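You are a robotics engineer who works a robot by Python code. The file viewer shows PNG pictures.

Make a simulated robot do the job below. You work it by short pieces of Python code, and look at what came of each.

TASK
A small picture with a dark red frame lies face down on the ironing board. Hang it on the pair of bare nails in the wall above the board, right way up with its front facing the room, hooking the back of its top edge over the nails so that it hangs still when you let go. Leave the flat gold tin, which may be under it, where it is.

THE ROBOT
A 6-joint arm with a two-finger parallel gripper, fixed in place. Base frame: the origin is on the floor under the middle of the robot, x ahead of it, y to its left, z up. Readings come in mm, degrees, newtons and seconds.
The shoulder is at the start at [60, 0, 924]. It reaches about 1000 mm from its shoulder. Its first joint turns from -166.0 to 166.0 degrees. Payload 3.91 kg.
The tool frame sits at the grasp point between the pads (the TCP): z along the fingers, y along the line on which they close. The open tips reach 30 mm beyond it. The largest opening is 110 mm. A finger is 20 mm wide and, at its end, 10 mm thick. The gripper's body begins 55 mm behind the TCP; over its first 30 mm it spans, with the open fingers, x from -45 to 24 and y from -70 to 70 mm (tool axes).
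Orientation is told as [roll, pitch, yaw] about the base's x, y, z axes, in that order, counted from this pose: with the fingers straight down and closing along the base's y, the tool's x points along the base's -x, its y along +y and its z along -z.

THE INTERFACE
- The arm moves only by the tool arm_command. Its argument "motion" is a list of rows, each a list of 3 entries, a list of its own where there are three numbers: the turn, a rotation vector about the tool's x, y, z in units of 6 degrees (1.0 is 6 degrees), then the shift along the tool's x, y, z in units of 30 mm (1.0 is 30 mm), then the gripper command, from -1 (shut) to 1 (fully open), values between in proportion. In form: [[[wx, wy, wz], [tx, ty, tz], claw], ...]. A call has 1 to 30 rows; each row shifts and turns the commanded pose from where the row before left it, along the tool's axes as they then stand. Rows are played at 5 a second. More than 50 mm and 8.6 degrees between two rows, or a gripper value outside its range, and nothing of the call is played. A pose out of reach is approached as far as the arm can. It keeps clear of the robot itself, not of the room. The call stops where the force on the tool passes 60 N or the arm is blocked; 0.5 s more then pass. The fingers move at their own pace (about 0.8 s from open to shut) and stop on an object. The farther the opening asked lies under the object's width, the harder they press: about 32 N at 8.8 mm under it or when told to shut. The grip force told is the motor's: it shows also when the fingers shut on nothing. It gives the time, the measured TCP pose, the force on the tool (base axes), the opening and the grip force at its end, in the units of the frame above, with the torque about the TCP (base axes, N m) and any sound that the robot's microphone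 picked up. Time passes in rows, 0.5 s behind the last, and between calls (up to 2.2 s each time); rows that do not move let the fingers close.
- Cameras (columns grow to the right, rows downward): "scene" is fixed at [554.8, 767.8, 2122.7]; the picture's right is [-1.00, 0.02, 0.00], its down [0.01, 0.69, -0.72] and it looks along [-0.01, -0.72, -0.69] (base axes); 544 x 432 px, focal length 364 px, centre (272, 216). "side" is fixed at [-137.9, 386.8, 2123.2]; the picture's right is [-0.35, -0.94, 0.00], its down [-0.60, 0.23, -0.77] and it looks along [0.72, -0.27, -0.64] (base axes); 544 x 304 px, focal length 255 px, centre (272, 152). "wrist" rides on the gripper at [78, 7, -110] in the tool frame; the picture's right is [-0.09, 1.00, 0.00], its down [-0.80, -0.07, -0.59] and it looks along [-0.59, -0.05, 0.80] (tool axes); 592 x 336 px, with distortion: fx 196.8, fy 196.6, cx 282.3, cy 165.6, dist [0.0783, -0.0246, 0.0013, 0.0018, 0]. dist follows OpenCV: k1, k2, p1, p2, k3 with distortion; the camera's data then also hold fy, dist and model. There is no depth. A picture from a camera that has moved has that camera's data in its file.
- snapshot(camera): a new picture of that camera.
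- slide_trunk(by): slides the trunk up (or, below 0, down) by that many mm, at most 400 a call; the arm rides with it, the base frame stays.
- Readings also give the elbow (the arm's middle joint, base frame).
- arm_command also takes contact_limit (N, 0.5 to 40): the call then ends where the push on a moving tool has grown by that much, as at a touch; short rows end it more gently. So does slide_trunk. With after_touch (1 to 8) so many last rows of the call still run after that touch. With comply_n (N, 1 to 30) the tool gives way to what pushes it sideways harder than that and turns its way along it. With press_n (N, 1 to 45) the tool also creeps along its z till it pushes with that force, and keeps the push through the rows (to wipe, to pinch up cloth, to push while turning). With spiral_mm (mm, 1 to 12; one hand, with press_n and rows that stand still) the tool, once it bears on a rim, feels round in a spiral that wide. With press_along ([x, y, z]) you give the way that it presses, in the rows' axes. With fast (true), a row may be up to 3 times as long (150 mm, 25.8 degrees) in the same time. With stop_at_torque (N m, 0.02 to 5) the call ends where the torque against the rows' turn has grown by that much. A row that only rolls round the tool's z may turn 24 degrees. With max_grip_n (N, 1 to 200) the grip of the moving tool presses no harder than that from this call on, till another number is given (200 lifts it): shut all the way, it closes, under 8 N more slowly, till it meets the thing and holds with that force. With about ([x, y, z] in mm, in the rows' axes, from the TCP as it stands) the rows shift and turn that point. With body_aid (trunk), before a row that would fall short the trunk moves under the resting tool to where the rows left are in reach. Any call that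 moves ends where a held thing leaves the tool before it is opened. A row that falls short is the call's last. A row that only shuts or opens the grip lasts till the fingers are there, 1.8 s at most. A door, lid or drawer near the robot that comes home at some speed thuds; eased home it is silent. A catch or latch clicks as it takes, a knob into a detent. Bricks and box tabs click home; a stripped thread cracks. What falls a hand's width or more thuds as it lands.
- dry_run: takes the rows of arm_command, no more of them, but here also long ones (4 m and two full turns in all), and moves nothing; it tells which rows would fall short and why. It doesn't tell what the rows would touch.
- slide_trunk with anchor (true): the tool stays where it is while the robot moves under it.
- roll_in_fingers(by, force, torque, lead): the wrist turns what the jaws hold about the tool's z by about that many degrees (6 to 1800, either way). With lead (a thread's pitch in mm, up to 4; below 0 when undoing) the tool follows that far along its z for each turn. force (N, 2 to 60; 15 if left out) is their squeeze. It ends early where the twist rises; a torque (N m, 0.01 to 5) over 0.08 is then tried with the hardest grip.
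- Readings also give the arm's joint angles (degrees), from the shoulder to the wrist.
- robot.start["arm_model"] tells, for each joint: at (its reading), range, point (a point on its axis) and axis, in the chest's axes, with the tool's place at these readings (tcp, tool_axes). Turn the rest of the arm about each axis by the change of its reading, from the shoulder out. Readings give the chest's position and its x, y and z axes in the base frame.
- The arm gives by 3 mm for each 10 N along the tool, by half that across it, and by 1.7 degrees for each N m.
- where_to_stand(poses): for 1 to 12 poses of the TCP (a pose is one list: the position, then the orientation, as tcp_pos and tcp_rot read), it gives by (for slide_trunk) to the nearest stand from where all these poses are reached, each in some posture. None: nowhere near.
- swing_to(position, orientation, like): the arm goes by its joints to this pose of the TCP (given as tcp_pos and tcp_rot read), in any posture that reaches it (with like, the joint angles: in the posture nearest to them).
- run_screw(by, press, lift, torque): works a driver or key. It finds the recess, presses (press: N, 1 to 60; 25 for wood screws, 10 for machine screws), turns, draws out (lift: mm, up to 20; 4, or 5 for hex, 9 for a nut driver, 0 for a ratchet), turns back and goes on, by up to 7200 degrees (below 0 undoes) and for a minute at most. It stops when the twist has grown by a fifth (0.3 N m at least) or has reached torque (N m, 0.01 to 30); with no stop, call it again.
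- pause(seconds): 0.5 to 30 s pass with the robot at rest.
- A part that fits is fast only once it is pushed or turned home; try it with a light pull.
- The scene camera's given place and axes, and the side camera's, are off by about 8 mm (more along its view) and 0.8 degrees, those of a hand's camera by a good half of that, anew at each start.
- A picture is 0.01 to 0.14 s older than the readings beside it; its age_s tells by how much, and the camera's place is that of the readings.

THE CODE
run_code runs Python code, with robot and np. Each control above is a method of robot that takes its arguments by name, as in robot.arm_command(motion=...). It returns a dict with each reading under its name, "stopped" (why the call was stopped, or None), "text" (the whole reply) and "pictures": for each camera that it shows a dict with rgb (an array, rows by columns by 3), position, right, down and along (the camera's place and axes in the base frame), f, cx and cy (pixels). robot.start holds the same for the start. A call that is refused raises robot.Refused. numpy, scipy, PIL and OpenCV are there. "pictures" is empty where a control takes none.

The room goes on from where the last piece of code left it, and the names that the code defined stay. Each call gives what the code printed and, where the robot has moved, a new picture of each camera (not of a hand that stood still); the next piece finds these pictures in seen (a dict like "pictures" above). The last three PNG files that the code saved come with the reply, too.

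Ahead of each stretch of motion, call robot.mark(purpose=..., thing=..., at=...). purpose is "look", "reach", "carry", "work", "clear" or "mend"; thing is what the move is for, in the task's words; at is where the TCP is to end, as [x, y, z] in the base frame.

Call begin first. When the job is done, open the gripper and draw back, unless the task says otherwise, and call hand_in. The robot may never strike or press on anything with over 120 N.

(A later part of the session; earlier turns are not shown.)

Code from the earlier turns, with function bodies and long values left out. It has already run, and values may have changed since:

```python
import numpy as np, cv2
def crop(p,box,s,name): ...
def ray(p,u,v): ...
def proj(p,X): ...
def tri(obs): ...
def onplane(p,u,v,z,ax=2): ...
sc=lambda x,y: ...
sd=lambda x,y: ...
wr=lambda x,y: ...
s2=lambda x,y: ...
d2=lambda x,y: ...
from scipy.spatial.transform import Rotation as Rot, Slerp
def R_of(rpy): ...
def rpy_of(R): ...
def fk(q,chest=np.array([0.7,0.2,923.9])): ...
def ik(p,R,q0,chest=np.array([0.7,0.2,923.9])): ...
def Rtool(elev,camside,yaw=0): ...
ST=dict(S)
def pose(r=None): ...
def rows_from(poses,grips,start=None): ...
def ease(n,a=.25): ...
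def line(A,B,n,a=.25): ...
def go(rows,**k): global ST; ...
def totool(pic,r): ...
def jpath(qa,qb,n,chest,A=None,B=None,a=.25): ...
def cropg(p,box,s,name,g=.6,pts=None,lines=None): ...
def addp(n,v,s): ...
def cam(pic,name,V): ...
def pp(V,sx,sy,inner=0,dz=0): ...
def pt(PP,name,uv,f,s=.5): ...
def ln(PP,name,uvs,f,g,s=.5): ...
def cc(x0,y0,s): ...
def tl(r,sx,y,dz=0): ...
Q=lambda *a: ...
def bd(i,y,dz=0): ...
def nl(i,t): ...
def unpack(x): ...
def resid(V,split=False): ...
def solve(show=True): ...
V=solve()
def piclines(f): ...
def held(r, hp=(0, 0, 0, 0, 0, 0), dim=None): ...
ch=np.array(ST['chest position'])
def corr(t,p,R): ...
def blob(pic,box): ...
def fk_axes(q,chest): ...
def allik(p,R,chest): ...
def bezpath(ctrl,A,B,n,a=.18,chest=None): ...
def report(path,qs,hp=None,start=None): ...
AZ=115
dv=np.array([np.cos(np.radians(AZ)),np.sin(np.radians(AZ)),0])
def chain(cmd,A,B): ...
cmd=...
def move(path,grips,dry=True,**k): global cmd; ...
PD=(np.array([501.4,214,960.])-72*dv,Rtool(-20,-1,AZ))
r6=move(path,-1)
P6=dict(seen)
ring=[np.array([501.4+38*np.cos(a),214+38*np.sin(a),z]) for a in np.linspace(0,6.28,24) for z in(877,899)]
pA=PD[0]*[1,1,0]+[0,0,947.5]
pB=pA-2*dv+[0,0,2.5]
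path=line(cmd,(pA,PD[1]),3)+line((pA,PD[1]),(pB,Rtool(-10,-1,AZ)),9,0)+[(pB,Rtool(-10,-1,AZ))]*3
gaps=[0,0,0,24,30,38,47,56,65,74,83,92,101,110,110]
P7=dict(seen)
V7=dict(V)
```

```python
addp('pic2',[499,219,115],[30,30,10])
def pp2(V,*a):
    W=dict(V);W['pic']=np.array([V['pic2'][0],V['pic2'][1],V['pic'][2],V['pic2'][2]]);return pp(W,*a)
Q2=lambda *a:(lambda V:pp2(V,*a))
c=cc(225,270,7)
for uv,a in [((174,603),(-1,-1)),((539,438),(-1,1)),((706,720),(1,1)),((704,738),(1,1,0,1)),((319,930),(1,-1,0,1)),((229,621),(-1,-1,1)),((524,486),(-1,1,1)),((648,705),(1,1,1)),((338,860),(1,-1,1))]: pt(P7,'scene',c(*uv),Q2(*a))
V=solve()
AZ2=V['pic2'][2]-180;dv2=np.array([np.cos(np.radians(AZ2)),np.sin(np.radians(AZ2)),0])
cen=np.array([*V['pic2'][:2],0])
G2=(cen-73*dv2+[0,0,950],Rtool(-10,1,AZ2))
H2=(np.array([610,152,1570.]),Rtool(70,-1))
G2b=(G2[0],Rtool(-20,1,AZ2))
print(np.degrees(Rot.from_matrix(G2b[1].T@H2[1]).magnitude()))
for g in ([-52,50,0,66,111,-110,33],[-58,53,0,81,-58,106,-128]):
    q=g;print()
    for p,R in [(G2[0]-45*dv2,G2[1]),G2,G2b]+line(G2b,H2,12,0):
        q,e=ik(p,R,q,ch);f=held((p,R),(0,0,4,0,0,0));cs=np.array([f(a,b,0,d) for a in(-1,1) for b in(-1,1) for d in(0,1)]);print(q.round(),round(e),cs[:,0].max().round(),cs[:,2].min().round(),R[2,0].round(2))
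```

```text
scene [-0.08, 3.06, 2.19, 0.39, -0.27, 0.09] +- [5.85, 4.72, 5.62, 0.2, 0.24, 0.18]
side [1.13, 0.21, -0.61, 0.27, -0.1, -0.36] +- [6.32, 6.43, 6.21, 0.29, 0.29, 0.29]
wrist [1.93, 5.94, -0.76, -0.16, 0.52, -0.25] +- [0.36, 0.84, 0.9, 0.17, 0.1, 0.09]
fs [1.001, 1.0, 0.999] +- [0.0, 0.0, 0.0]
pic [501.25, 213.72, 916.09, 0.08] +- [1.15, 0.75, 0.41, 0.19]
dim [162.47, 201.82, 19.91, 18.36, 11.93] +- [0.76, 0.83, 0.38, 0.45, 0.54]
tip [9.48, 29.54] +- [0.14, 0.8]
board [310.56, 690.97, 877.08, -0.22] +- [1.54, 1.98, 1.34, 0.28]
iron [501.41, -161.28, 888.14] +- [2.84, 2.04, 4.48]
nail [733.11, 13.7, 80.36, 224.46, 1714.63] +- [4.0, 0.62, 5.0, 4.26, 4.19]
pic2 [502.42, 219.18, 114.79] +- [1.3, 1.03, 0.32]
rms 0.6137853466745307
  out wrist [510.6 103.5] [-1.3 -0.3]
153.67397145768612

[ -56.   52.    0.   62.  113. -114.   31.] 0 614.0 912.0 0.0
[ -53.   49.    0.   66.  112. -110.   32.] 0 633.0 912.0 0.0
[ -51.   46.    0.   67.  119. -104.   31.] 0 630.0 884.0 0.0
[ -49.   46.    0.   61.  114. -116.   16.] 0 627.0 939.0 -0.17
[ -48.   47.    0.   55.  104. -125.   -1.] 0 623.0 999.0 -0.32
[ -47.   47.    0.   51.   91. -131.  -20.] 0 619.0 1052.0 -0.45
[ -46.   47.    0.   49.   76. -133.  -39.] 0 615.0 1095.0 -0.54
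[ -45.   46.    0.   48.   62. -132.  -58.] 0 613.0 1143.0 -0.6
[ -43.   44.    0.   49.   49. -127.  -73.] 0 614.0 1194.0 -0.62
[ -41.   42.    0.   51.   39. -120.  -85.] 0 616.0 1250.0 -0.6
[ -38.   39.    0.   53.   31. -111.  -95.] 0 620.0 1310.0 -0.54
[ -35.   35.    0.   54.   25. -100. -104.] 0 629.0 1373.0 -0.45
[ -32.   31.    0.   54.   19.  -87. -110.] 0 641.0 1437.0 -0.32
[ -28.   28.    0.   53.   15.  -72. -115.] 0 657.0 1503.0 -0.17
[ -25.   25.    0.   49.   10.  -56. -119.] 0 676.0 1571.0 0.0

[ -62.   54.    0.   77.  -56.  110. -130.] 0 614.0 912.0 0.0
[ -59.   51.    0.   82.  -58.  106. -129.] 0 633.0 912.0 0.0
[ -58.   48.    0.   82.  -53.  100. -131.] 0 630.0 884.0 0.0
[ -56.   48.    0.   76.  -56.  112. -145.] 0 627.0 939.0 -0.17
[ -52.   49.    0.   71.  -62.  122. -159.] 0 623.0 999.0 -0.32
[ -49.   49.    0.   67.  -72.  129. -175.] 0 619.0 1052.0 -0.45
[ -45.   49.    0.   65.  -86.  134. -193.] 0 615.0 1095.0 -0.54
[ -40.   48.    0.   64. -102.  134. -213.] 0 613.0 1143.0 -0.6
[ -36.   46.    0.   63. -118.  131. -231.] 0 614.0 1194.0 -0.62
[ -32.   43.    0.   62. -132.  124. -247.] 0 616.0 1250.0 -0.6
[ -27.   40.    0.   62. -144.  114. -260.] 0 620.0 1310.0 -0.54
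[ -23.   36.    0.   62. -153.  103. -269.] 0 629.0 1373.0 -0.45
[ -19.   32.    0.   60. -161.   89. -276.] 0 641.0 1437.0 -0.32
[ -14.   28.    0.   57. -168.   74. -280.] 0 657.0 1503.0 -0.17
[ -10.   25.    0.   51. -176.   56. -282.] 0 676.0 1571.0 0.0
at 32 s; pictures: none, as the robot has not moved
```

```python
def plen(path,A):
    P=[A]+path;return sum(np.linalg.norm(b[0]-a[0]) for a,b in zip(P,P[1:])),sum(np.degrees(Rot.from_matrix(a[1].T@b[1]).magnitude()) for a,b in zip(P,P[1:]))
q7=np.array(ST['joint angles'])
BK=(cmd[0]-30*dv,cmd[1]);qBK,e=ik(*BK,q7,ch)
qBKu,e=ik(BK[0]+[0,0,130],Rtool(-22,-1,AZ),qBK,ch);print(qBK,qBKu)
PG=(G2[0]-42*dv2+[0,0,8],Rtool(-13,1,AZ2))
qa,e=ik(*PG,[-52,50,0,66,111,-110,33],ch);qau,e=ik(PG[0]+[0,0,130],Rtool(-30,1,AZ2),qa,ch)
qb,e=ik(*PG,[-58,53,0,81,-58,106,-128],ch);qbu,e=ik(PG[0]+[0,0,130],Rtool(-25,1,AZ2),qb,ch);print(qa,qau,qb,qbu)
pa_,qsa=bezpath([qBK,qBKu,[-25,5,0,110,0,30,-10],qau,qa],BK,PG,30);report(pa_,qsa,None,BK);print(plen(pa_,BK))
pb_,qsb=bezpath([qBK,qBKu,[-25,20,0,80,-88,0,-90],qbu,qb],BK,PG,30);report(pb_,qsb,None,BK);print(plen(pb_,BK))
qH2,e=ik(*H2,[-25,25,0,49,10,-56,-119],ch)
qg,e=ik(*G2b,qb,ch);qgu,e=ik(G2b[0]+[-20,0,200],G2b[1],qg,ch)
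pc,qsc=bezpath([qg,qgu,[-55,-5,0,100,-45,30,-135],[-42,0,0,75,-10,-40,-130],qH2],G2b,H2,30);report(pc,qsc,(0,0,4,0,0,0),G2b);print(plen(pc,G2b))
qg,e=ik(*G2b,qa,ch);qgu,e=ik(G2b[0]+[0,0,120],G2b[1],qg,ch)
pc,qsc=bezpath([qg,qgu,[-42,25,0,62,40,-100,-85],qH2],G2b,H2,30);report(pc,qsc,(0,0,4,0,0,0),G2b);print(plen(pc,G2b))
```

```text
686 minz 970 wr [ 352.  321. 1290.] [ -54.   17.    0.   82.  -44.   54. -139.]
10 [ 504.  346. 1175.] [0.75, 0.2, -0.62] hand maxx 558 minz 1134 pic maxx 685 minz 992 wr [ 350.  305. 1303.] [ -53.   15.    0.   82.  -41.   47. -138.]
11 [ 505.  356. 1199.] [0.76, 0.32, -0.56] hand maxx 561 minz 1167 pic maxx 682 minz 1021 wr [ 349.  289. 1314.] [ -52.   13.    0.   82.  -39.   40. -138.]
12 [ 505.  364. 1226.] [0.76, 0.43, -0.48] hand maxx 563 minz 1201 pic maxx 679 minz 1057 wr [ 348.  275. 1324.] [ -51.   11.    0.   82.  -37.   33. -137.]
13 [ 505.  370. 1254.] [0.76, 0.53, -0.38] hand maxx 565 minz 1226 pic maxx 674 minz 1096 wr [ 349.  262. 1333.] [ -50.   10.    0.   81.  -34.   26. -136.]
14 [ 504.  373. 1284.] [0.75, 0.6, -0.28] hand maxx 567 minz 1253 pic maxx 668 minz 1141 wr [ 351.  250. 1341.] [ -49.    9.    0.   81.  -32.   19. -135.]
15 [ 504.  374. 1315.] [0.74, 0.66, -0.16] hand maxx 568 minz 1280 pic maxx 662 minz 1189 wr [ 353.  240. 1348.] [ -48.    8.    0.   80.  -29.   13. -134.]
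16 [ 504.  372. 1347.] [0.72, 0.69, -0.04] hand maxx 569 minz 1302 pic maxx 656 minz 1242 wr [ 356.  230. 1355.] [ -47.    8.    0.   79.  -27.    6. -133.]
17 [ 504.  367. 1379.] [0.7, 0.71, 0.08] hand maxx 571 minz 1325 pic maxx 649 minz 1283 wr [ 361.  221. 1362.] [ -45.    8.    0.   78.  -24.   -0. -132.]
18 [ 504.  358. 1411.] [0.67, 0.71, 0.21] hand maxx 572 minz 1349 pic maxx 643 minz 1319 wr [ 366.  213. 1368.] [ -44.    7.    0.   76.  -21.   -6. -131.]
19 [ 506.  347. 1442.] [0.64, 0.69, 0.33] hand maxx 575 minz 1373 pic maxx 637 minz 1356 wr [ 373.  206. 1374.] [ -43.    8.    0.   75.  -18.  -13. -130.]
20 [ 508.  332. 1471.] [0.61, 0.65, 0.45] hand maxx 578 minz 1398 pic maxx 631 minz 1393 wr [ 382.  199. 1379.] [ -41.    8.    0.   73.  -15.  -19. -129.]
21 [ 512.  314. 1499.] [0.58, 0.59, 0.56] hand maxx 582 minz 1422 pic maxx 627 minz 1430 wr [ 393.  193. 1384.] [ -40.    9.    0.   71.  -12.  -25. -128.]
22 [ 517.  293. 1524.] [0.54, 0.52, 0.66] hand maxx 588 minz 1446 pic maxx 624 minz 1465 wr [ 406.  187. 1388.] [ -38.   10.    0.   68.   -9.  -31. -127.]
23 [ 525.  270. 1546.] [0.5, 0.43, 0.75] hand maxx 597 minz 1467 pic maxx 623 minz 1498 wr [ 423.  182. 1391.] [ -36.   12.    0.   65.   -6.  -36. -126.]
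24 [ 537.  243. 1563.] [0.46, 0.33, 0.83] hand maxx 608 minz 1486 pic maxx 626 minz 1527 wr [ 444.  176. 1393.] [ -33.   14.    0.   62.   -2.  -42. -124.]
25 [ 554.  215. 1574.] [0.41, 0.22, 0.88] hand maxx 625 minz 1488 pic maxx 633 minz 1550 wr [ 469.  170. 1392.] [ -31.   17.    0.   58.    2.  -47. -123.]
26 [ 572.  191. 1577.] [0.38, 0.13, 0.92] hand maxx 643 minz 1479 pic maxx 645 minz 1563 wr [ 494.  164. 1389.] [ -29.   20.    0.   55.    5.  -51. -122.]
27 [ 588.  172. 1576.] [0.36, 0.07, 0.93] hand maxx 660 minz 1469 pic maxx 657 minz 1569 wr [ 515.  159. 1385.] [ -27.   22.    0.   52.    7.  -53. -120.]
28 [ 602.  159. 1573.] [0.35, 0.02, 0.94] hand maxx 673 minz 1461 pic maxx 668 minz 1570 wr [ 531.  155. 1380.] [ -26.   24.    0.   50.    9.  -55. -120.]
29 [ 610.  152. 1570.] [0.34, 0.0, 0.94] hand maxx 681 minz 1455 pic maxx 675 minz 1570 wr [ 540.  152. 1377.] [ -25.   25.    0.   49.   10.  -56. -119.]
9.449670928382435 34.38698991705074
(np.float64(801.7519745592255), np.float64(212.83228895427283))
0 [473. 286. 961.] [0.4, -0.85, -0.34] hand maxx 522 minz 889 pic maxx 632 minz 895 wr [ 392.  461. 1030.] [ -51.   45.    0.   66.  119. -105.   30.]
1 [478. 285. 978.] [0.41, -0.85, -0.33] hand maxx 525 minz 906 pic maxx 637 minz 913 wr [ 394.  460. 1045.] [ -51.   44.    0.   65.  117. -106.   27.]
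2 [ 485.  282. 1000.] [0.43, -0.85, -0.3] hand maxx 530 minz 928 pic maxx 647 minz 937 wr [ 398.  457. 1062.] [ -51.   43.    0.   65.  115. -106.   22.]
3 [ 496.  276. 1026.] [0.45, -0.85, -0.26] hand maxx 536 minz 954 pic maxx 661 minz 965 wr [ 403.  451. 1079.] [ -50.   41.    0.   64.  111. -107.   16.]
4 [ 509.  268. 1055.] [0.49, -0.85, -0.2] hand maxx 546 minz 984 pic maxx 677 minz 998 wr [ 410.  442. 1097.] [ -50.   40.    0.   63.  106. -106.    9.]
5 [ 522.  258. 1084.] [0.51, -0.85, -0.14] hand maxx 561 minz 1014 pic maxx 692 minz 1031 wr [ 417.  432. 1112.] [ -49.   38.    0.   63.  102. -106.    2.]
6 [ 534.  249. 1112.] [0.53, -0.84, -0.07] hand maxx 574 minz 1041 pic maxx 705 minz 1064 wr [ 424.  422. 1127.] [ -48.   37.    0.   62.   97. -105.   -5.]
7 [ 544.  240. 1140.] [0.55, -0.84, 0.0] hand maxx 586 minz 1065 pic maxx 717 minz 1097 wr [ 432.  411. 1140.] [ -48.   36.    0.   62.   92. -104.  -12.]
8 [ 554.  231. 1167.] [0.56, -0.83, 0.07] hand maxx 597 minz 1090 pic maxx 727 minz 1118 wr [ 439.  400. 1152.] [ -47.   35.    0.   61.   87. -103.  -19.]
9 [ 562.  222. 1195.] [0.56, -0.81, 0.15] hand maxx 607 minz 1115 pic maxx 735 minz 1139 wr [ 447.  389. 1165.] [ -46.   34.    0.   61.   82. -102.  -25.]
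10 [ 569.  214. 1222.] [0.56, -0.8, 0.22] hand maxx 615 minz 1135 pic maxx 741 minz 1161 wr [ 454.  377. 1177.] [ -45.   33.    0.   60.   78. -101.  -32.]
11 [ 575.  206. 1248.] [0.55, -0.78, 0.29] hand maxx 622 minz 1148 pic maxx 746 minz 1183 wr [ 461.  366. 1188.] [-44.  32.   0.  60.  73. -99. -38.]
12 [ 580.  199. 1275.] [0.54, -0.76, 0.36] hand maxx 628 minz 1162 pic maxx 748 minz 1206 wr [ 468.  354. 1200.] [-43.  31.   0.  60.  69. -98. -44.]
13 [ 583.  192. 1300.] [0.53, -0.73, 0.43] hand maxx 634 minz 1177 pic maxx 749 minz 1229 wr [ 475.  342. 1212.] [-42.  31.   0.  59.  64. -96. -50.]
14 [ 586.  186. 1326.] [0.51, -0.7, 0.5] hand maxx 638 minz 1192 pic maxx 748 minz 1253 wr [ 482.  330. 1223.] [-41.  30.   0.  59.  60. -94. -56.]
15 [ 588.  181. 1350.] [0.49, -0.67, 0.56] hand maxx 642 minz 1209 pic maxx 746 minz 1278 wr [ 488.  317. 1235.] [-40.  29.   0.  58.  56. -92. -62.]
16 [ 589.  177. 1374.] [0.47, -0.63, 0.62] hand maxx 645 minz 1226 pic maxx 742 minz 1303 wr [ 494.  305. 1246.] [-39.  29.   0.  58.  51. -90. -67.]
17 [ 590.  173. 1398.] [0.44, -0.58, 0.68] hand maxx 648 minz 1245 pic maxx 736 minz 1329 wr [ 499.  292. 1258.] [-38.  28.   0.  57.  47. -88. -73.]
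18 [ 590.  170. 1420.] [0.42, -0.54, 0.73] hand maxx 650 minz 1264 pic maxx 730 minz 1354 wr [ 504.  280. 1270.] [-37.  28.   0.  57.  43. -85. -78.]
19 [ 590.  167. 1441.] [0.39, -0.49, 0.78] hand maxx 652 minz 1284 pic maxx 722 minz 1381 wr [ 509.  267. 1281.] [-36.  27.   0.  56.  39. -83. -83.]
20 [ 590.  165. 1462.] [0.37, -0.43, 0.82] hand maxx 655 minz 1304 pic maxx 714 minz 1407 wr [ 514.  254. 1293.] [-35.  27.   0.  55.  35. -80. -88.]
21 [ 590.  163. 1481.] [0.35, -0.38, 0.86] hand maxx 657 minz 1325 pic maxx 705 minz 1432 wr [ 518.  240. 1305.] [-34.  26.   0.  55.  31. -78. -93.]
22 [ 591.  162. 1499.] [0.33, -0.32, 0.89] hand maxx 659 minz 1347 pic maxx 697 minz 1456 wr [ 523.  227. 1317.] [-33.  26.   0.  54.  28. -75. -98.]
23 [ 592.  161. 1516.] [0.32, -0.25, 0.91] hand maxx 662 minz 1368 pic maxx 689 minz 1480 wr [ 526.  213. 1328.] [ -31.   26.    0.   53.   24.  -71. -103.]
24 [ 594.  160. 1531.] [0.31, -0.19, 0.93] hand maxx 665 minz 1390 pic maxx 682 minz 1504 wr [ 530.  199. 1340.] [ -30.   25.    0.   52.   20.  -68. -107.]
25 [ 598.  158. 1545.] [0.31, -0.13, 0.94] hand maxx 669 minz 1411 pic maxx 677 minz 1526 wr [ 533.  184. 1352.] [ -28.   25.    0.   51.   17.  -64. -111.]
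26 [ 601.  156. 1555.] [0.32, -0.08, 0.94] hand maxx 673 minz 1428 pic maxx 675 minz 1544 wr [ 536.  172. 1362.] [ -27.   25.    0.   50.   14.  -61. -114.]
27 [ 605.  155. 1563.] [0.33, -0.04, 0.94] hand maxx 676 minz 1441 pic maxx 674 minz 1557 wr [ 538.  163. 1369.] [ -26.   25.    0.   50.   12.  -59. -117.]
28 [ 608.  153. 1567.] [0.34, -0.01, 0.94] hand maxx 679 minz 1450 pic maxx 674 minz 1565 wr [ 539.  156. 1374.] [ -25.   25.    0.   49.   11.  -57. -118.]
29 [ 610.  152. 1570.] [0.34, 0.0, 0.94] hand maxx 681 minz 1455 pic maxx 675 minz 1570 wr [ 540.  152. 1377.] [ -25.   25.    0.   49.   10.  -56. -119.]
7.559303376637057 33.344245702357455
(np.float64(659.1460156170444), np.float64(169.46013972591138))
at 32 s; pictures: none, as the robot has not moved
```

```python
report(pa_[::2],qsa[::2],None,BK);print(plen(pa_,BK))
report(pb_[::2],qsb[::2],None,BK);print(plen(pb_,BK))
print(qa,qb)
```

```text
0 [549. 121. 964.] [-0.41, 0.89, -0.2] hand maxx 685 minz 894 wr [ 632.  -61. 1004.] [  10.   50.    0.   81. -122. -107.  -50.]
1 [ 570.  144. 1008.] [-0.28, 0.93, -0.24] hand maxx 694 minz 937 wr [ 628.  -46. 1057.] [   8.   45.    0.   80. -116. -101.  -44.]
2 [ 606.  183. 1075.] [-0.03, 0.98, -0.17] hand maxx 705 minz 1005 wr [ 612.  -19. 1110.] [   3.   40.    0.   81. -101.  -89.  -38.]
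3 [ 636.  209. 1152.] [0.21, 0.98, 0.02] hand maxx 708 minz 1080 wr [ 592.    9. 1148.] [ -2.  35.   0.  83. -82. -78. -32.]
4 [ 655.  216. 1220.] [0.4, 0.88, 0.25] hand maxx 700 minz 1138 wr [ 572.   35. 1169.] [ -7.  32.   0.  84. -62. -69. -26.]
5 [ 664.  210. 1268.] [0.54, 0.71, 0.45] hand maxx 698 minz 1167 wr [ 554.   63. 1177.] [-13.  29.   0.  84. -40. -63. -20.]
6 [ 668.  200. 1292.] [0.64, 0.51, 0.58] hand maxx 709 minz 1161 wr [ 537.   96. 1173.] [-19.  28.   0.  83. -19. -59. -15.]
7 [ 669.  193. 1294.] [0.72, 0.28, 0.64] hand maxx 715 minz 1142 wr [ 522.  136. 1163.] [-24.  27.   0.  81.   3. -59.  -9.]
8 [ 666.  193. 1278.] [0.78, 0.05, 0.62] hand maxx 714 minz 1129 wr [ 506.  183. 1150.] [-29.  28.   0.  79.  23. -61.  -4.]
9 [ 657.  200. 1245.] [0.83, -0.19, 0.53] hand maxx 704 minz 1122 wr [ 487.  238. 1137.] [-35.  29.   0.  76.  43. -66.   1.]
10 [ 639.  216. 1196.] [0.85, -0.4, 0.35] hand maxx 681 minz 1111 wr [ 466.  298. 1124.] [-40.  31.   0.  73.  63. -73.   6.]
11 [ 607.  242. 1136.] [0.81, -0.58, 0.12] hand maxx 641 minz 1060 wr [ 442.  361. 1112.] [-44.  34.   0.  69.  81. -82.  12.]
12 [ 556.  276. 1072.] [0.69, -0.72, -0.11] hand maxx 585 minz 1003 wr [ 415.  423. 1095.] [-49.  38.   0.  65.  98. -94.  17.]
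13 [ 495.  308. 1014.] [0.51, -0.82, -0.26] hand maxx 526 minz 942 wr [ 390.  477. 1066.] [ -53.   44.    0.   62.  111. -105.   23.]
14 [458. 323. 971.] [0.41, -0.88, -0.25] hand maxx 505 minz 900 wr [ 374.  503. 1023.] [ -55.   48.    0.   61.  116. -112.   29.]
24.128408340729955 90.3369232308859
(np.float64(826.2460361091491), np.float64(265.1324706453456))
0 [547. 121. 961.] [-0.41, 0.89, -0.19] hand maxx 684 minz 890 wr [ 632.  -62. 1000.] [  10.   51.    0.   81. -123. -107.  -50.]
1 [561. 137. 989.] [-0.36, 0.89, -0.29] hand maxx 690 minz 917 wr [ 634.  -45. 1047.] [   8.   47.    0.   79. -122. -103.  -49.]
2 [ 590.  173. 1015.] [-0.2, 0.9, -0.39] hand maxx 703 minz 943 wr [ 630.  -11. 1096.] [   4.   43.    0.   78. -118.  -92.  -51.]
3 [ 624.  214. 1041.] [0.01, 0.89, -0.45] hand maxx 714 minz 973 wr [ 622.   30. 1133.] [  -0.   40.    0.   77. -114.  -78.  -56.]
4 [ 658.  250. 1068.] [0.23, 0.86, -0.45] hand maxx 717 minz 1009 wr [ 611.   74. 1160.] [  -5.   37.    0.   77. -109.  -62.  -62.]
5 [ 690.  282. 1098.] [0.46, 0.79, -0.41] hand maxx 753 minz 1050 wr [ 596.  120. 1182.] [ -11.   36.    0.   76. -103.  -45.  -70.]
6 [ 716.  304. 1126.] [0.68, 0.64, -0.35] hand maxx 780 minz 1091 wr [ 577.  173. 1198.] [-18.  34.   0.  76. -97. -24. -79.]
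7 [ 727.  316. 1140.] [0.86, 0.4, -0.32] hand maxx 782 minz 1115 wr [ 551.  233. 1206.] [-25.  34.   0.  75. -89.   0. -90.]
8 [ 712.  317. 1129.] [0.93, 0.11, -0.36] hand maxx 755 minz 1097 wr [ 522.  294. 1203.] [ -34.   34.    0.   74.  -81.   25. -102.]
9 [ 678.  315. 1104.] [0.89, -0.15, -0.42] hand maxx 710 minz 1057 wr [ 495.  346. 1191.] [ -40.   36.    0.   74.  -74.   46. -111.]
10 [ 632.  314. 1075.] [0.8, -0.37, -0.47] hand maxx 664 minz 1017 wr [ 468.  390. 1172.] [ -46.   38.    0.   74.  -68.   64. -119.]
11 [ 580.  316. 1048.] [0.68, -0.56, -0.48] hand maxx 610 minz 981 wr [ 441.  430. 1146.] [ -51.   40.    0.   73.  -63.   79. -125.]
12 [ 526.  319. 1023.] [0.55, -0.72, -0.43] hand maxx 551 minz 951 wr [ 413.  466. 1112.] [ -56.   43.    0.   74.  -59.   93. -130.]
13 [478. 324. 997.] [0.44, -0.83, -0.33] hand maxx 520 minz 925 wr [ 387.  494. 1065.] [ -60.   47.    0.   74.  -56.  104. -133.]
14 [456. 325. 969.] [0.41, -0.88, -0.24] hand maxx 503 minz 898 wr [ 373.  505. 1019.] [ -62.   51.    0.   76.  -55.  109. -132.]
18.404684313495416 59.857327829322294
(np.float64(670.7352480805965), np.float64(211.8392306252472))
[ -55.7   49.9    0.    61.8  115.3 -112.5   30.4] [ -62.    52.     0.    76.8  -54.9  108.5 -130.8]
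at 32 s; pictures: none, as the robot has not moved
```

```python
qBKu,e=ik(BK[0]+[-25,-10,130],Rtool(-20,-1,AZ),qBK,ch)
PG=(G2[0]-44*dv2+[0,0,8],Rtool(-13,1,AZ2))
qa,e=ik(*PG,qa,ch);qau,e=ik(PG[0]+[-35,10,120],Rtool(-24,1,AZ2+8),qa,ch)
pa_,qsa=bezpath([qBK,qBKu,[-28,-30,0,165,0,50,-10],qau,qa],BK,PG,40,.12);report(pa_,qsa,None,BK);print(plen(pa_,BK))
back=line(cmd,BK,4,0)
print(robot.dry_run(motion=rows_from(back+pa_[1::2]+[(G2[0]-36*dv2,G2[1]),G2,G2b],1,cmd))['text'])
```

```text
0 [545. 120. 961.] [-0.41, 0.89, -0.19] hand maxx 681 minz 891 wr [629. -63. 999.] [  10.   50.    0.   81. -122. -107.  -50.]
1 [546. 125. 978.] [-0.38, 0.9, -0.21] hand maxx 679 minz 908 wr [ 624.  -59. 1021.] [  10.   48.    0.   82. -121. -105.  -48.]
2 [548. 136. 998.] [-0.32, 0.92, -0.23] hand maxx 676 minz 927 wr [ 613.  -52. 1045.] [   9.   45.    0.   84. -118. -102.  -46.]
3 [ 551.  152. 1022.] [-0.23, 0.94, -0.24] hand maxx 670 minz 951 wr [ 598.  -41. 1070.] [   7.   41.    0.   86. -114.  -98.  -44.]
4 [ 555.  169. 1047.] [-0.12, 0.97, -0.22] hand maxx 663 minz 976 wr [ 580.  -29. 1093.] [   6.   38.    0.   89. -108.  -92.  -41.]
5 [ 559.  184. 1071.] [-0.01, 0.98, -0.19] hand maxx 656 minz 1001 wr [ 562.  -18. 1111.] [   4.   34.    0.   91. -102.  -87.  -39.]
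6 [ 563.  195. 1095.] [0.09, 0.98, -0.15] hand maxx 648 minz 1025 wr [ 544.   -7. 1125.] [  2.  31.   0.  94. -95. -82. -37.]
7 [ 566.  203. 1117.] [0.2, 0.98, -0.09] hand maxx 639 minz 1049 wr [ 526.    3. 1137.] [ -1.  28.   0.  96. -88. -77. -34.]
8 [ 568.  207. 1138.] [0.29, 0.96, -0.04] hand maxx 628 minz 1068 wr [ 508.   11. 1145.] [ -3.  26.   0.  98. -80. -73. -32.]
9 [ 569.  209. 1157.] [0.38, 0.92, 0.03] hand maxx 616 minz 1083 wr [ 491.   19. 1151.] [ -5.  23.   0. 100. -73. -68. -30.]
10 [ 570.  207. 1173.] [0.46, 0.88, 0.08] hand maxx 604 minz 1095 wr [ 476.   26. 1155.] [ -7.  21.   0. 102. -65. -65. -27.]
11 [ 570.  204. 1186.] [0.53, 0.84, 0.14] hand maxx 606 minz 1106 wr [ 462.   32. 1158.] [ -9.  19.   0. 103. -58. -61. -25.]
12 [ 569.  200. 1197.] [0.59, 0.79, 0.19] hand maxx 610 minz 1116 wr [ 449.   39. 1158.] [-12.  18.   0. 104. -50. -58. -23.]
13 [ 569.  195. 1205.] [0.64, 0.73, 0.23] hand maxx 613 minz 1114 wr [ 437.   45. 1157.] [-14.  16.   0. 105. -42. -56. -21.]
14 [ 568.  190. 1211.] [0.69, 0.68, 0.27] hand maxx 615 minz 1109 wr [ 427.   52. 1155.] [-16.  15.   0. 106. -34. -54. -19.]
15 [ 567.  186. 1214.] [0.73, 0.62, 0.3] hand maxx 616 minz 1103 wr [ 418.   59. 1152.] [-18.  14.   0. 106. -27. -53. -17.]
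16 [ 566.  182. 1216.] [0.76, 0.56, 0.33] hand maxx 617 minz 1097 wr [ 411.   67. 1149.] [-21.  14.   0. 106. -19. -51. -15.]
17 [ 566.  179. 1217.] [0.79, 0.5, 0.35] hand maxx 618 minz 1092 wr [ 404.   76. 1145.] [-23.  13.   0. 106. -12. -51. -13.]
18 [ 566.  177. 1217.] [0.82, 0.44, 0.37] hand maxx 619 minz 1087 wr [ 398.   86. 1141.] [-25.  13.   0. 106.  -4. -51. -11.]
19 [ 566.  175. 1215.] [0.84, 0.38, 0.38] hand maxx 619 minz 1080 wr [ 393.   98. 1137.] [-27.  13.   0. 105.   3. -51.  -9.]
20 [ 567.  175. 1213.] [0.86, 0.32, 0.39] hand maxx 619 minz 1075 wr [ 389.  111. 1132.] [-29.  13.   0. 104.  11. -51.  -7.]
21 [ 567.  176. 1209.] [0.88, 0.25, 0.39] hand maxx 619 minz 1072 wr [ 386.  125. 1128.] [-31.  14.   0. 103.  18. -52.  -5.]
22 [ 568.  178. 1205.] [0.9, 0.18, 0.39] hand maxx 618 minz 1071 wr [ 383.  141. 1124.] [-33.  14.   0. 102.  25. -54.  -3.]
23 [ 568.  181. 1199.] [0.92, 0.11, 0.38] hand maxx 617 minz 1070 wr [ 380.  159. 1121.] [-35.  15.   0. 100.  32. -55.  -1.]
24 [ 568.  185. 1193.] [0.93, 0.03, 0.37] hand maxx 615 minz 1072 wr [ 378.  178. 1117.] [-37.  16.   0.  99.  39. -57.   1.]
25 [ 568.  189. 1184.] [0.94, -0.05, 0.34] hand maxx 613 minz 1074 wr [ 376.  198. 1114.] [-39.  17.   0.  97.  46. -60.   3.]
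26 [ 567.  195. 1175.] [0.94, -0.13, 0.31] hand maxx 609 minz 1077 wr [ 374.  221. 1112.] [-41.  19.   0.  95.  53. -63.   5.]
27 [ 565.  202. 1163.] [0.94, -0.21, 0.26] hand maxx 604 minz 1079 wr [ 372.  244. 1109.] [-43.  20.   0.  92.  60. -66.   7.]
28 [ 561.  210. 1150.] [0.93, -0.29, 0.21] hand maxx 598 minz 1068 wr [ 370.  269. 1106.] [-45.  22.   0.  90.  67. -69.   9.]
29 [ 556.  220. 1135.] [0.92, -0.37, 0.15] hand maxx 589 minz 1055 wr [ 368.  295. 1104.] [-46.  24.   0.  87.  73. -73.  11.]
30 [ 548.  230. 1119.] [0.89, -0.45, 0.09] hand maxx 579 minz 1041 wr [ 366.  322. 1101.] [-48.  26.   0.  84.  80. -77.  13.]
31 [ 539.  243. 1101.] [0.85, -0.52, 0.02] hand maxx 571 minz 1028 wr [ 364.  350. 1097.] [-50.  28.   0.  81.  86. -82.  15.]
32 [ 527.  256. 1082.] [0.8, -0.59, -0.05] hand maxx 561 minz 1013 wr [ 362.  377. 1092.] [-51.  31.   0.  78.  92. -87.  17.]
33 [ 513.  270. 1063.] [0.74, -0.66, -0.11] hand maxx 547 minz 994 wr [ 361.  405. 1086.] [-52.  34.   0.  75.  97. -92.  19.]
34 [ 498.  285. 1043.] [0.67, -0.72, -0.17] hand maxx 532 minz 973 wr [ 360.  433. 1078.] [-54.  37.   0.  71. 103. -97.  21.]
35 [ 481.  301. 1021.] [0.59, -0.77, -0.22] hand maxx 514 minz 951 wr [ 359.  459. 1066.] [ -55.   40.    0.   68.  108. -102.   23.]
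36 [ 466.  314. 1001.] [0.52, -0.82, -0.24] hand maxx 497 minz 930 wr [ 360.  482. 1052.] [ -56.   43.    0.   65.  112. -107.   25.]
37 [456. 323. 983.] [0.46, -0.85, -0.25] hand maxx 496 minz 912 wr [ 363.  498. 1034.] [ -56.   46.    0.   63.  114. -110.   27.]
38 [453. 326. 968.] [0.42, -0.88, -0.24] hand maxx 498 minz 897 wr [ 366.  506. 1017.] [ -56.   49.    0.   62.  115. -112.   29.]
39 [453. 325. 958.] [0.41, -0.88, -0.22] hand maxx 500 minz 887 wr [ 370.  507. 1004.] [ -56.   50.    0.   62.  115. -113.   30.]
8.389892686845645 31.015488164763426
(np.float64(635.1043174278686), np.float64(273.38598642197417))
every row is in reach
at 32 s; pictures: scene, wrist, side
```

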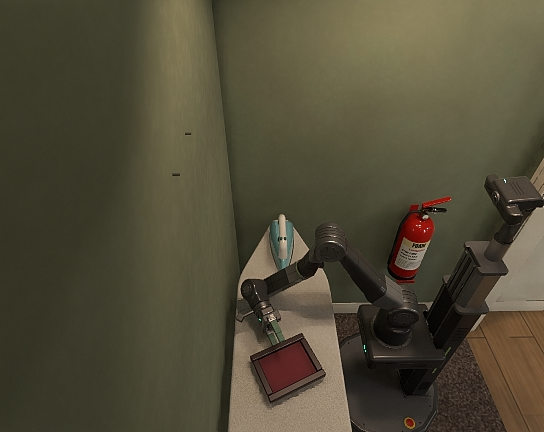

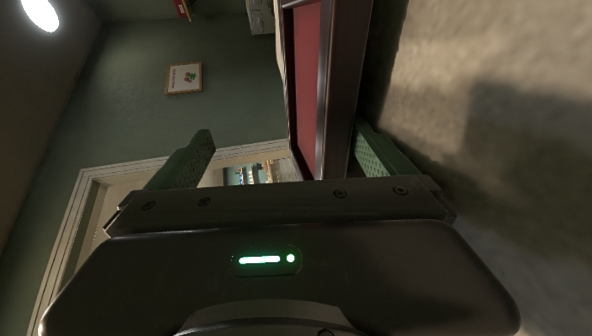

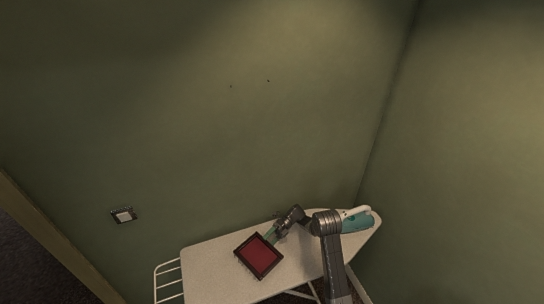

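```python
BK=(cmd[0]-39*dv,cmd[1]);qBK,e=ik(*BK,q7,ch)
qBKu,e=ik(BK[0]+[-25,-10,130],Rtool(-20,-1,AZ),qBK,ch)
pa_,qsa=bezpath([qBK,qBKu,[-28,-30,0,165,0,50,-10],qau,qa],BK,PG,42,.12)
back=line(cmd,BK,5,0);full=back+pa_
Rp=Rot.from_euler('z',V['pic2'][2],degrees=True).as_matrix();md=[]
for a_,b_ in zip(full[4:],full[5:]):
    for p,R in line(a_,b_,5,0):
        for x in(-10,10):
            for y in(-65,-55,55,65):
                l=Rp.T@(p+R@[x,y,30]-cen-[0,0,906]);md.append(np.linalg.norm(np.maximum(np.abs(l)-[81.3,101,11],0)))
print('min clearance',min(md));assert min(md)>7
robot.mark(purpose="clear",thing="picture",at=full[16][0].tolist())
r8=move(full[:17],1)
if r8['stopped'] is None:
    robot.mark(purpose="reach",thing="picture",at=G2[0].tolist())
    r9=move(full[17:],1,dry=False)
```

```text
min clearance 10.335612642517942
clock: 36.0
tcp_pos: [574.7, 203.2, 1180.9]
tcp_rot: [-96.5, -14.6, 152.6]
wrist_force: [0.2, 0.5, 1.0]
wrist_torque: [-0.05, 0.05, 0.03]
finger_gap: 110.1
finger_force: 0.0
joint angles: [-7.6, 20.8, 0.0, 101.6, -62.7, -63.7, -26.3]
elbow: [165.3, 11.4, 1345.7]
joints allow a turn about the tool's z of: [200.0, -140.0]
trunk travel left (down, up): [-339.0, 201.0]
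chest position: [0.4, 0.2, 924.6]
chest axes: [[1.0, 0.0, -0.0007], [0.0, 1.0, -0.0002], [0.0007, 0.0002, 1.0]]
err [ 1.6 -0.3  0.1] [-0.09, 0.27, 0.24]
clock: 42.4
tcp_pos: [453.9, 325.7, 957.2]
tcp_rot: [76.9, -0.2, -155.0]
wrist_force: [0.2, 0.5, -0.2]
wrist_torque: [0.01, -0.03, 0.02]
finger_gap: 110.1
finger_force: 0.0
joint angles: [-55.8, 50.0, 0.0, 61.8, 115.4, -112.4, 30.4]
elbow: [227.8, 246.5, 1237.7]
joints allow a turn about the tool's z of: [140.0, -200.0]
trunk travel left (down, up): [-339.0, 201.0]
chest position: [0.1, 2.3, 923.8]
chest axes: [[1.0, 0.0, -0.0007], [0.0, 1.0, -0.0017], [0.0007, 0.0017, 1.0]]
err [ 0.5  0.3 -0.8] [0.01, 0.22, 0.21]
at 42 s; pictures: scene, wrist, side
```

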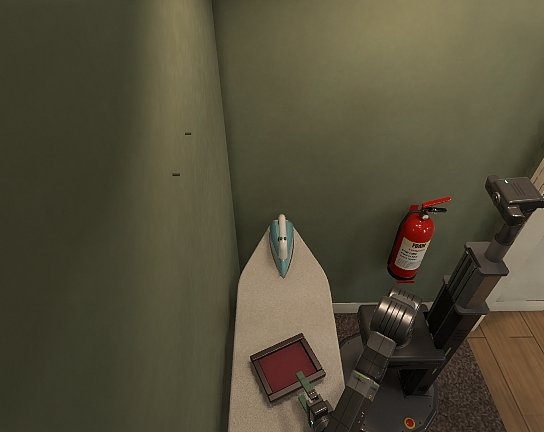

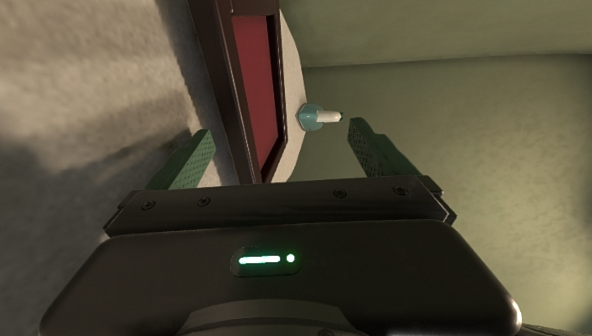

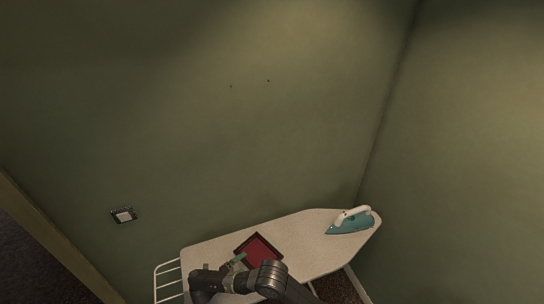

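```python
P9=dict(seen)
cropg(cam(P9['wrist'],'wrist',V),(100,0,320,230),5,'a.png',g=.5)
cropg(cam(P9['wrist'],'wrist',V),(100,0,320,230),5,'b.png',g=.5,lines=piclines(lambda *a:pp2(V,*a)))
cropg(cam(P9['scene'],'scene',V),(235,320,365,432),8,'c.png',g=.6,lines=piclines(lambda *a:pp2(V,*a)))
```

```text
at 42 s; pictures: a.png, b.png, c.png
```

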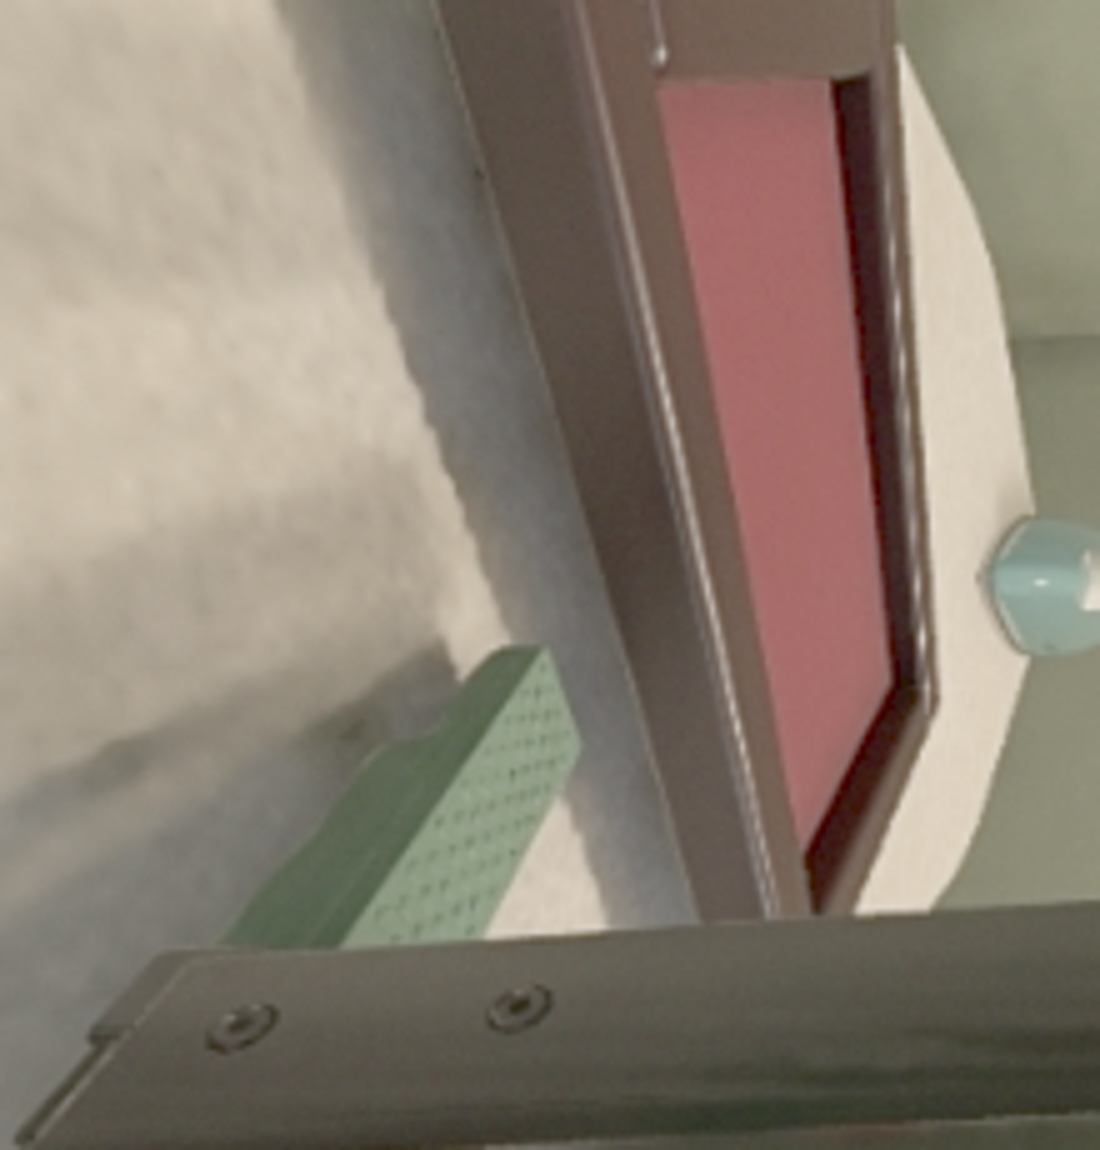

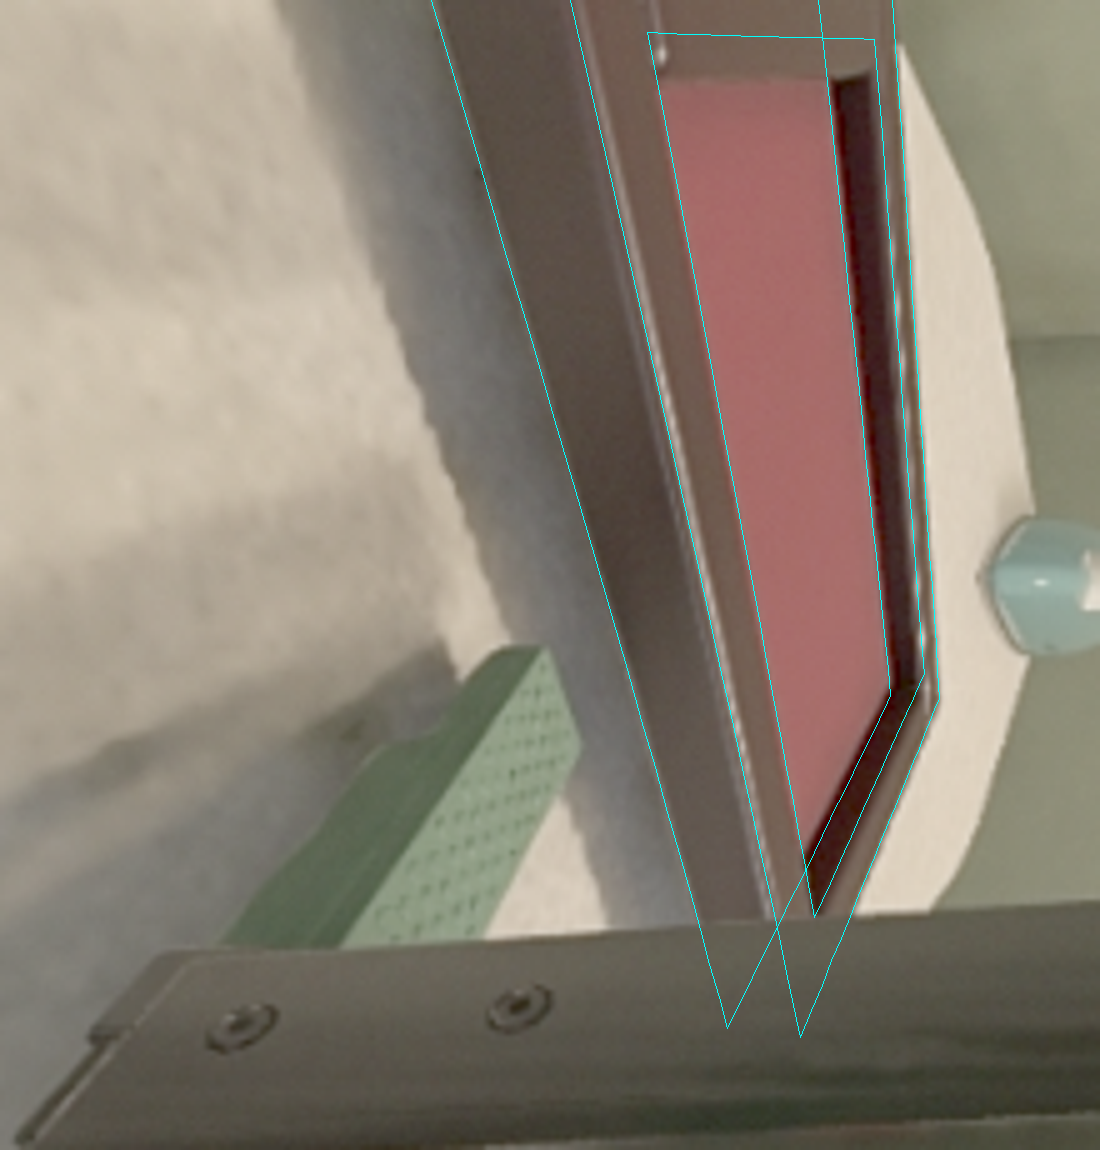

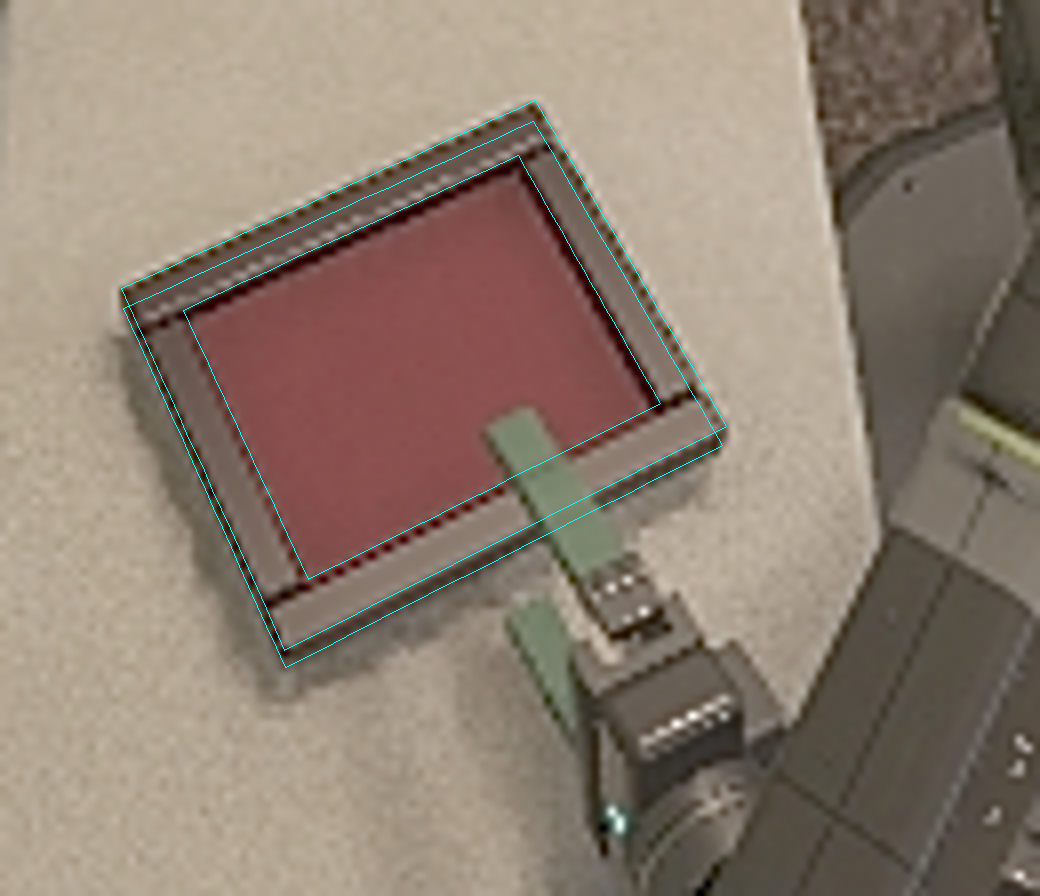

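```python
G2=(cen-71.5*dv2+[0,0,950.3]-1.5*G2[1][:,0],G2[1])
M_=(G2[0]-35*dv2,G2[1])
path=line(cmd,M_,3,0)+line(M_,G2,6,0)
robot.mark(purpose="reach",thing="picture",at=G2[0].tolist())
r10=move(path,1,contact_limit=5)
```

```text
clock: 44.7
tcp_pos: [471.7, 285.4, 948.9]
tcp_rot: [79.8, 0.0, -155.2]
wrist_force: [-0.8, 1.1, 0.7]
wrist_torque: [0.09, 0.04, 0.01]
finger_gap: 109.7
finger_force: 0.1
joint angles: [-52.5, 49.2, 0.0, 66.7, 112.4, -109.4, 32.2]
elbow: [238.6, 234.3, 1243.3]
joints allow a turn about the tool's z of: [140.0, -200.0]
trunk travel left (down, up): [-339.0, 201.0]
chest position: [0.1, 2.3, 923.8]
chest axes: [[1.0, 0.0001, -0.0007], [-0.0001, 1.0, -0.0017], [0.0007, 0.0017, 1.0]]
err [ 0.6  1.9 -1.4] [0.18, 0.08, 0.01]
at 45 s; pictures: scene, wrist, side
```

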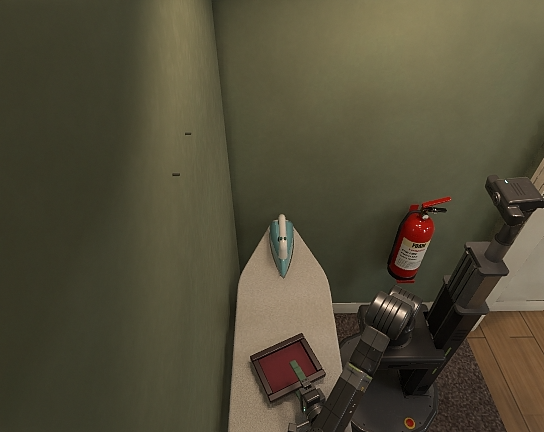

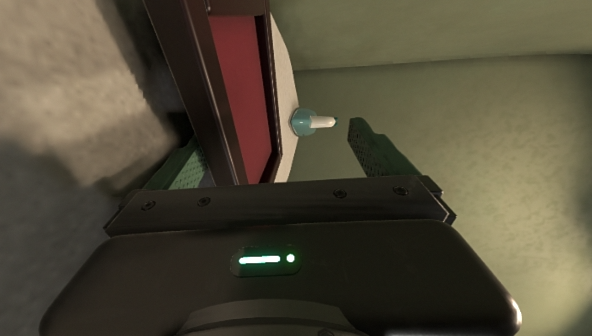

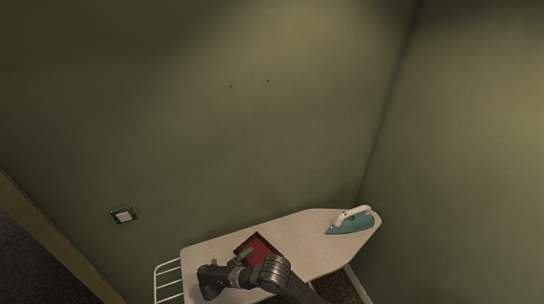

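```python
P10=dict(seen)
cropg(cam(P10['wrist'],'wrist',V),(160,0,310,190),7,'a.png',g=.5)
cropg(cam(P10['wrist'],'wrist',V),(100,0,320,230),5,'b.png',g=.5,lines=piclines(lambda *a:pp2(V,*a)))
cropg(cam(P10['scene'],'scene',V),(235,320,365,432),8,'c.png',g=.6)
```

```text
at 45 s; pictures: a.png, b.png, c.png
```

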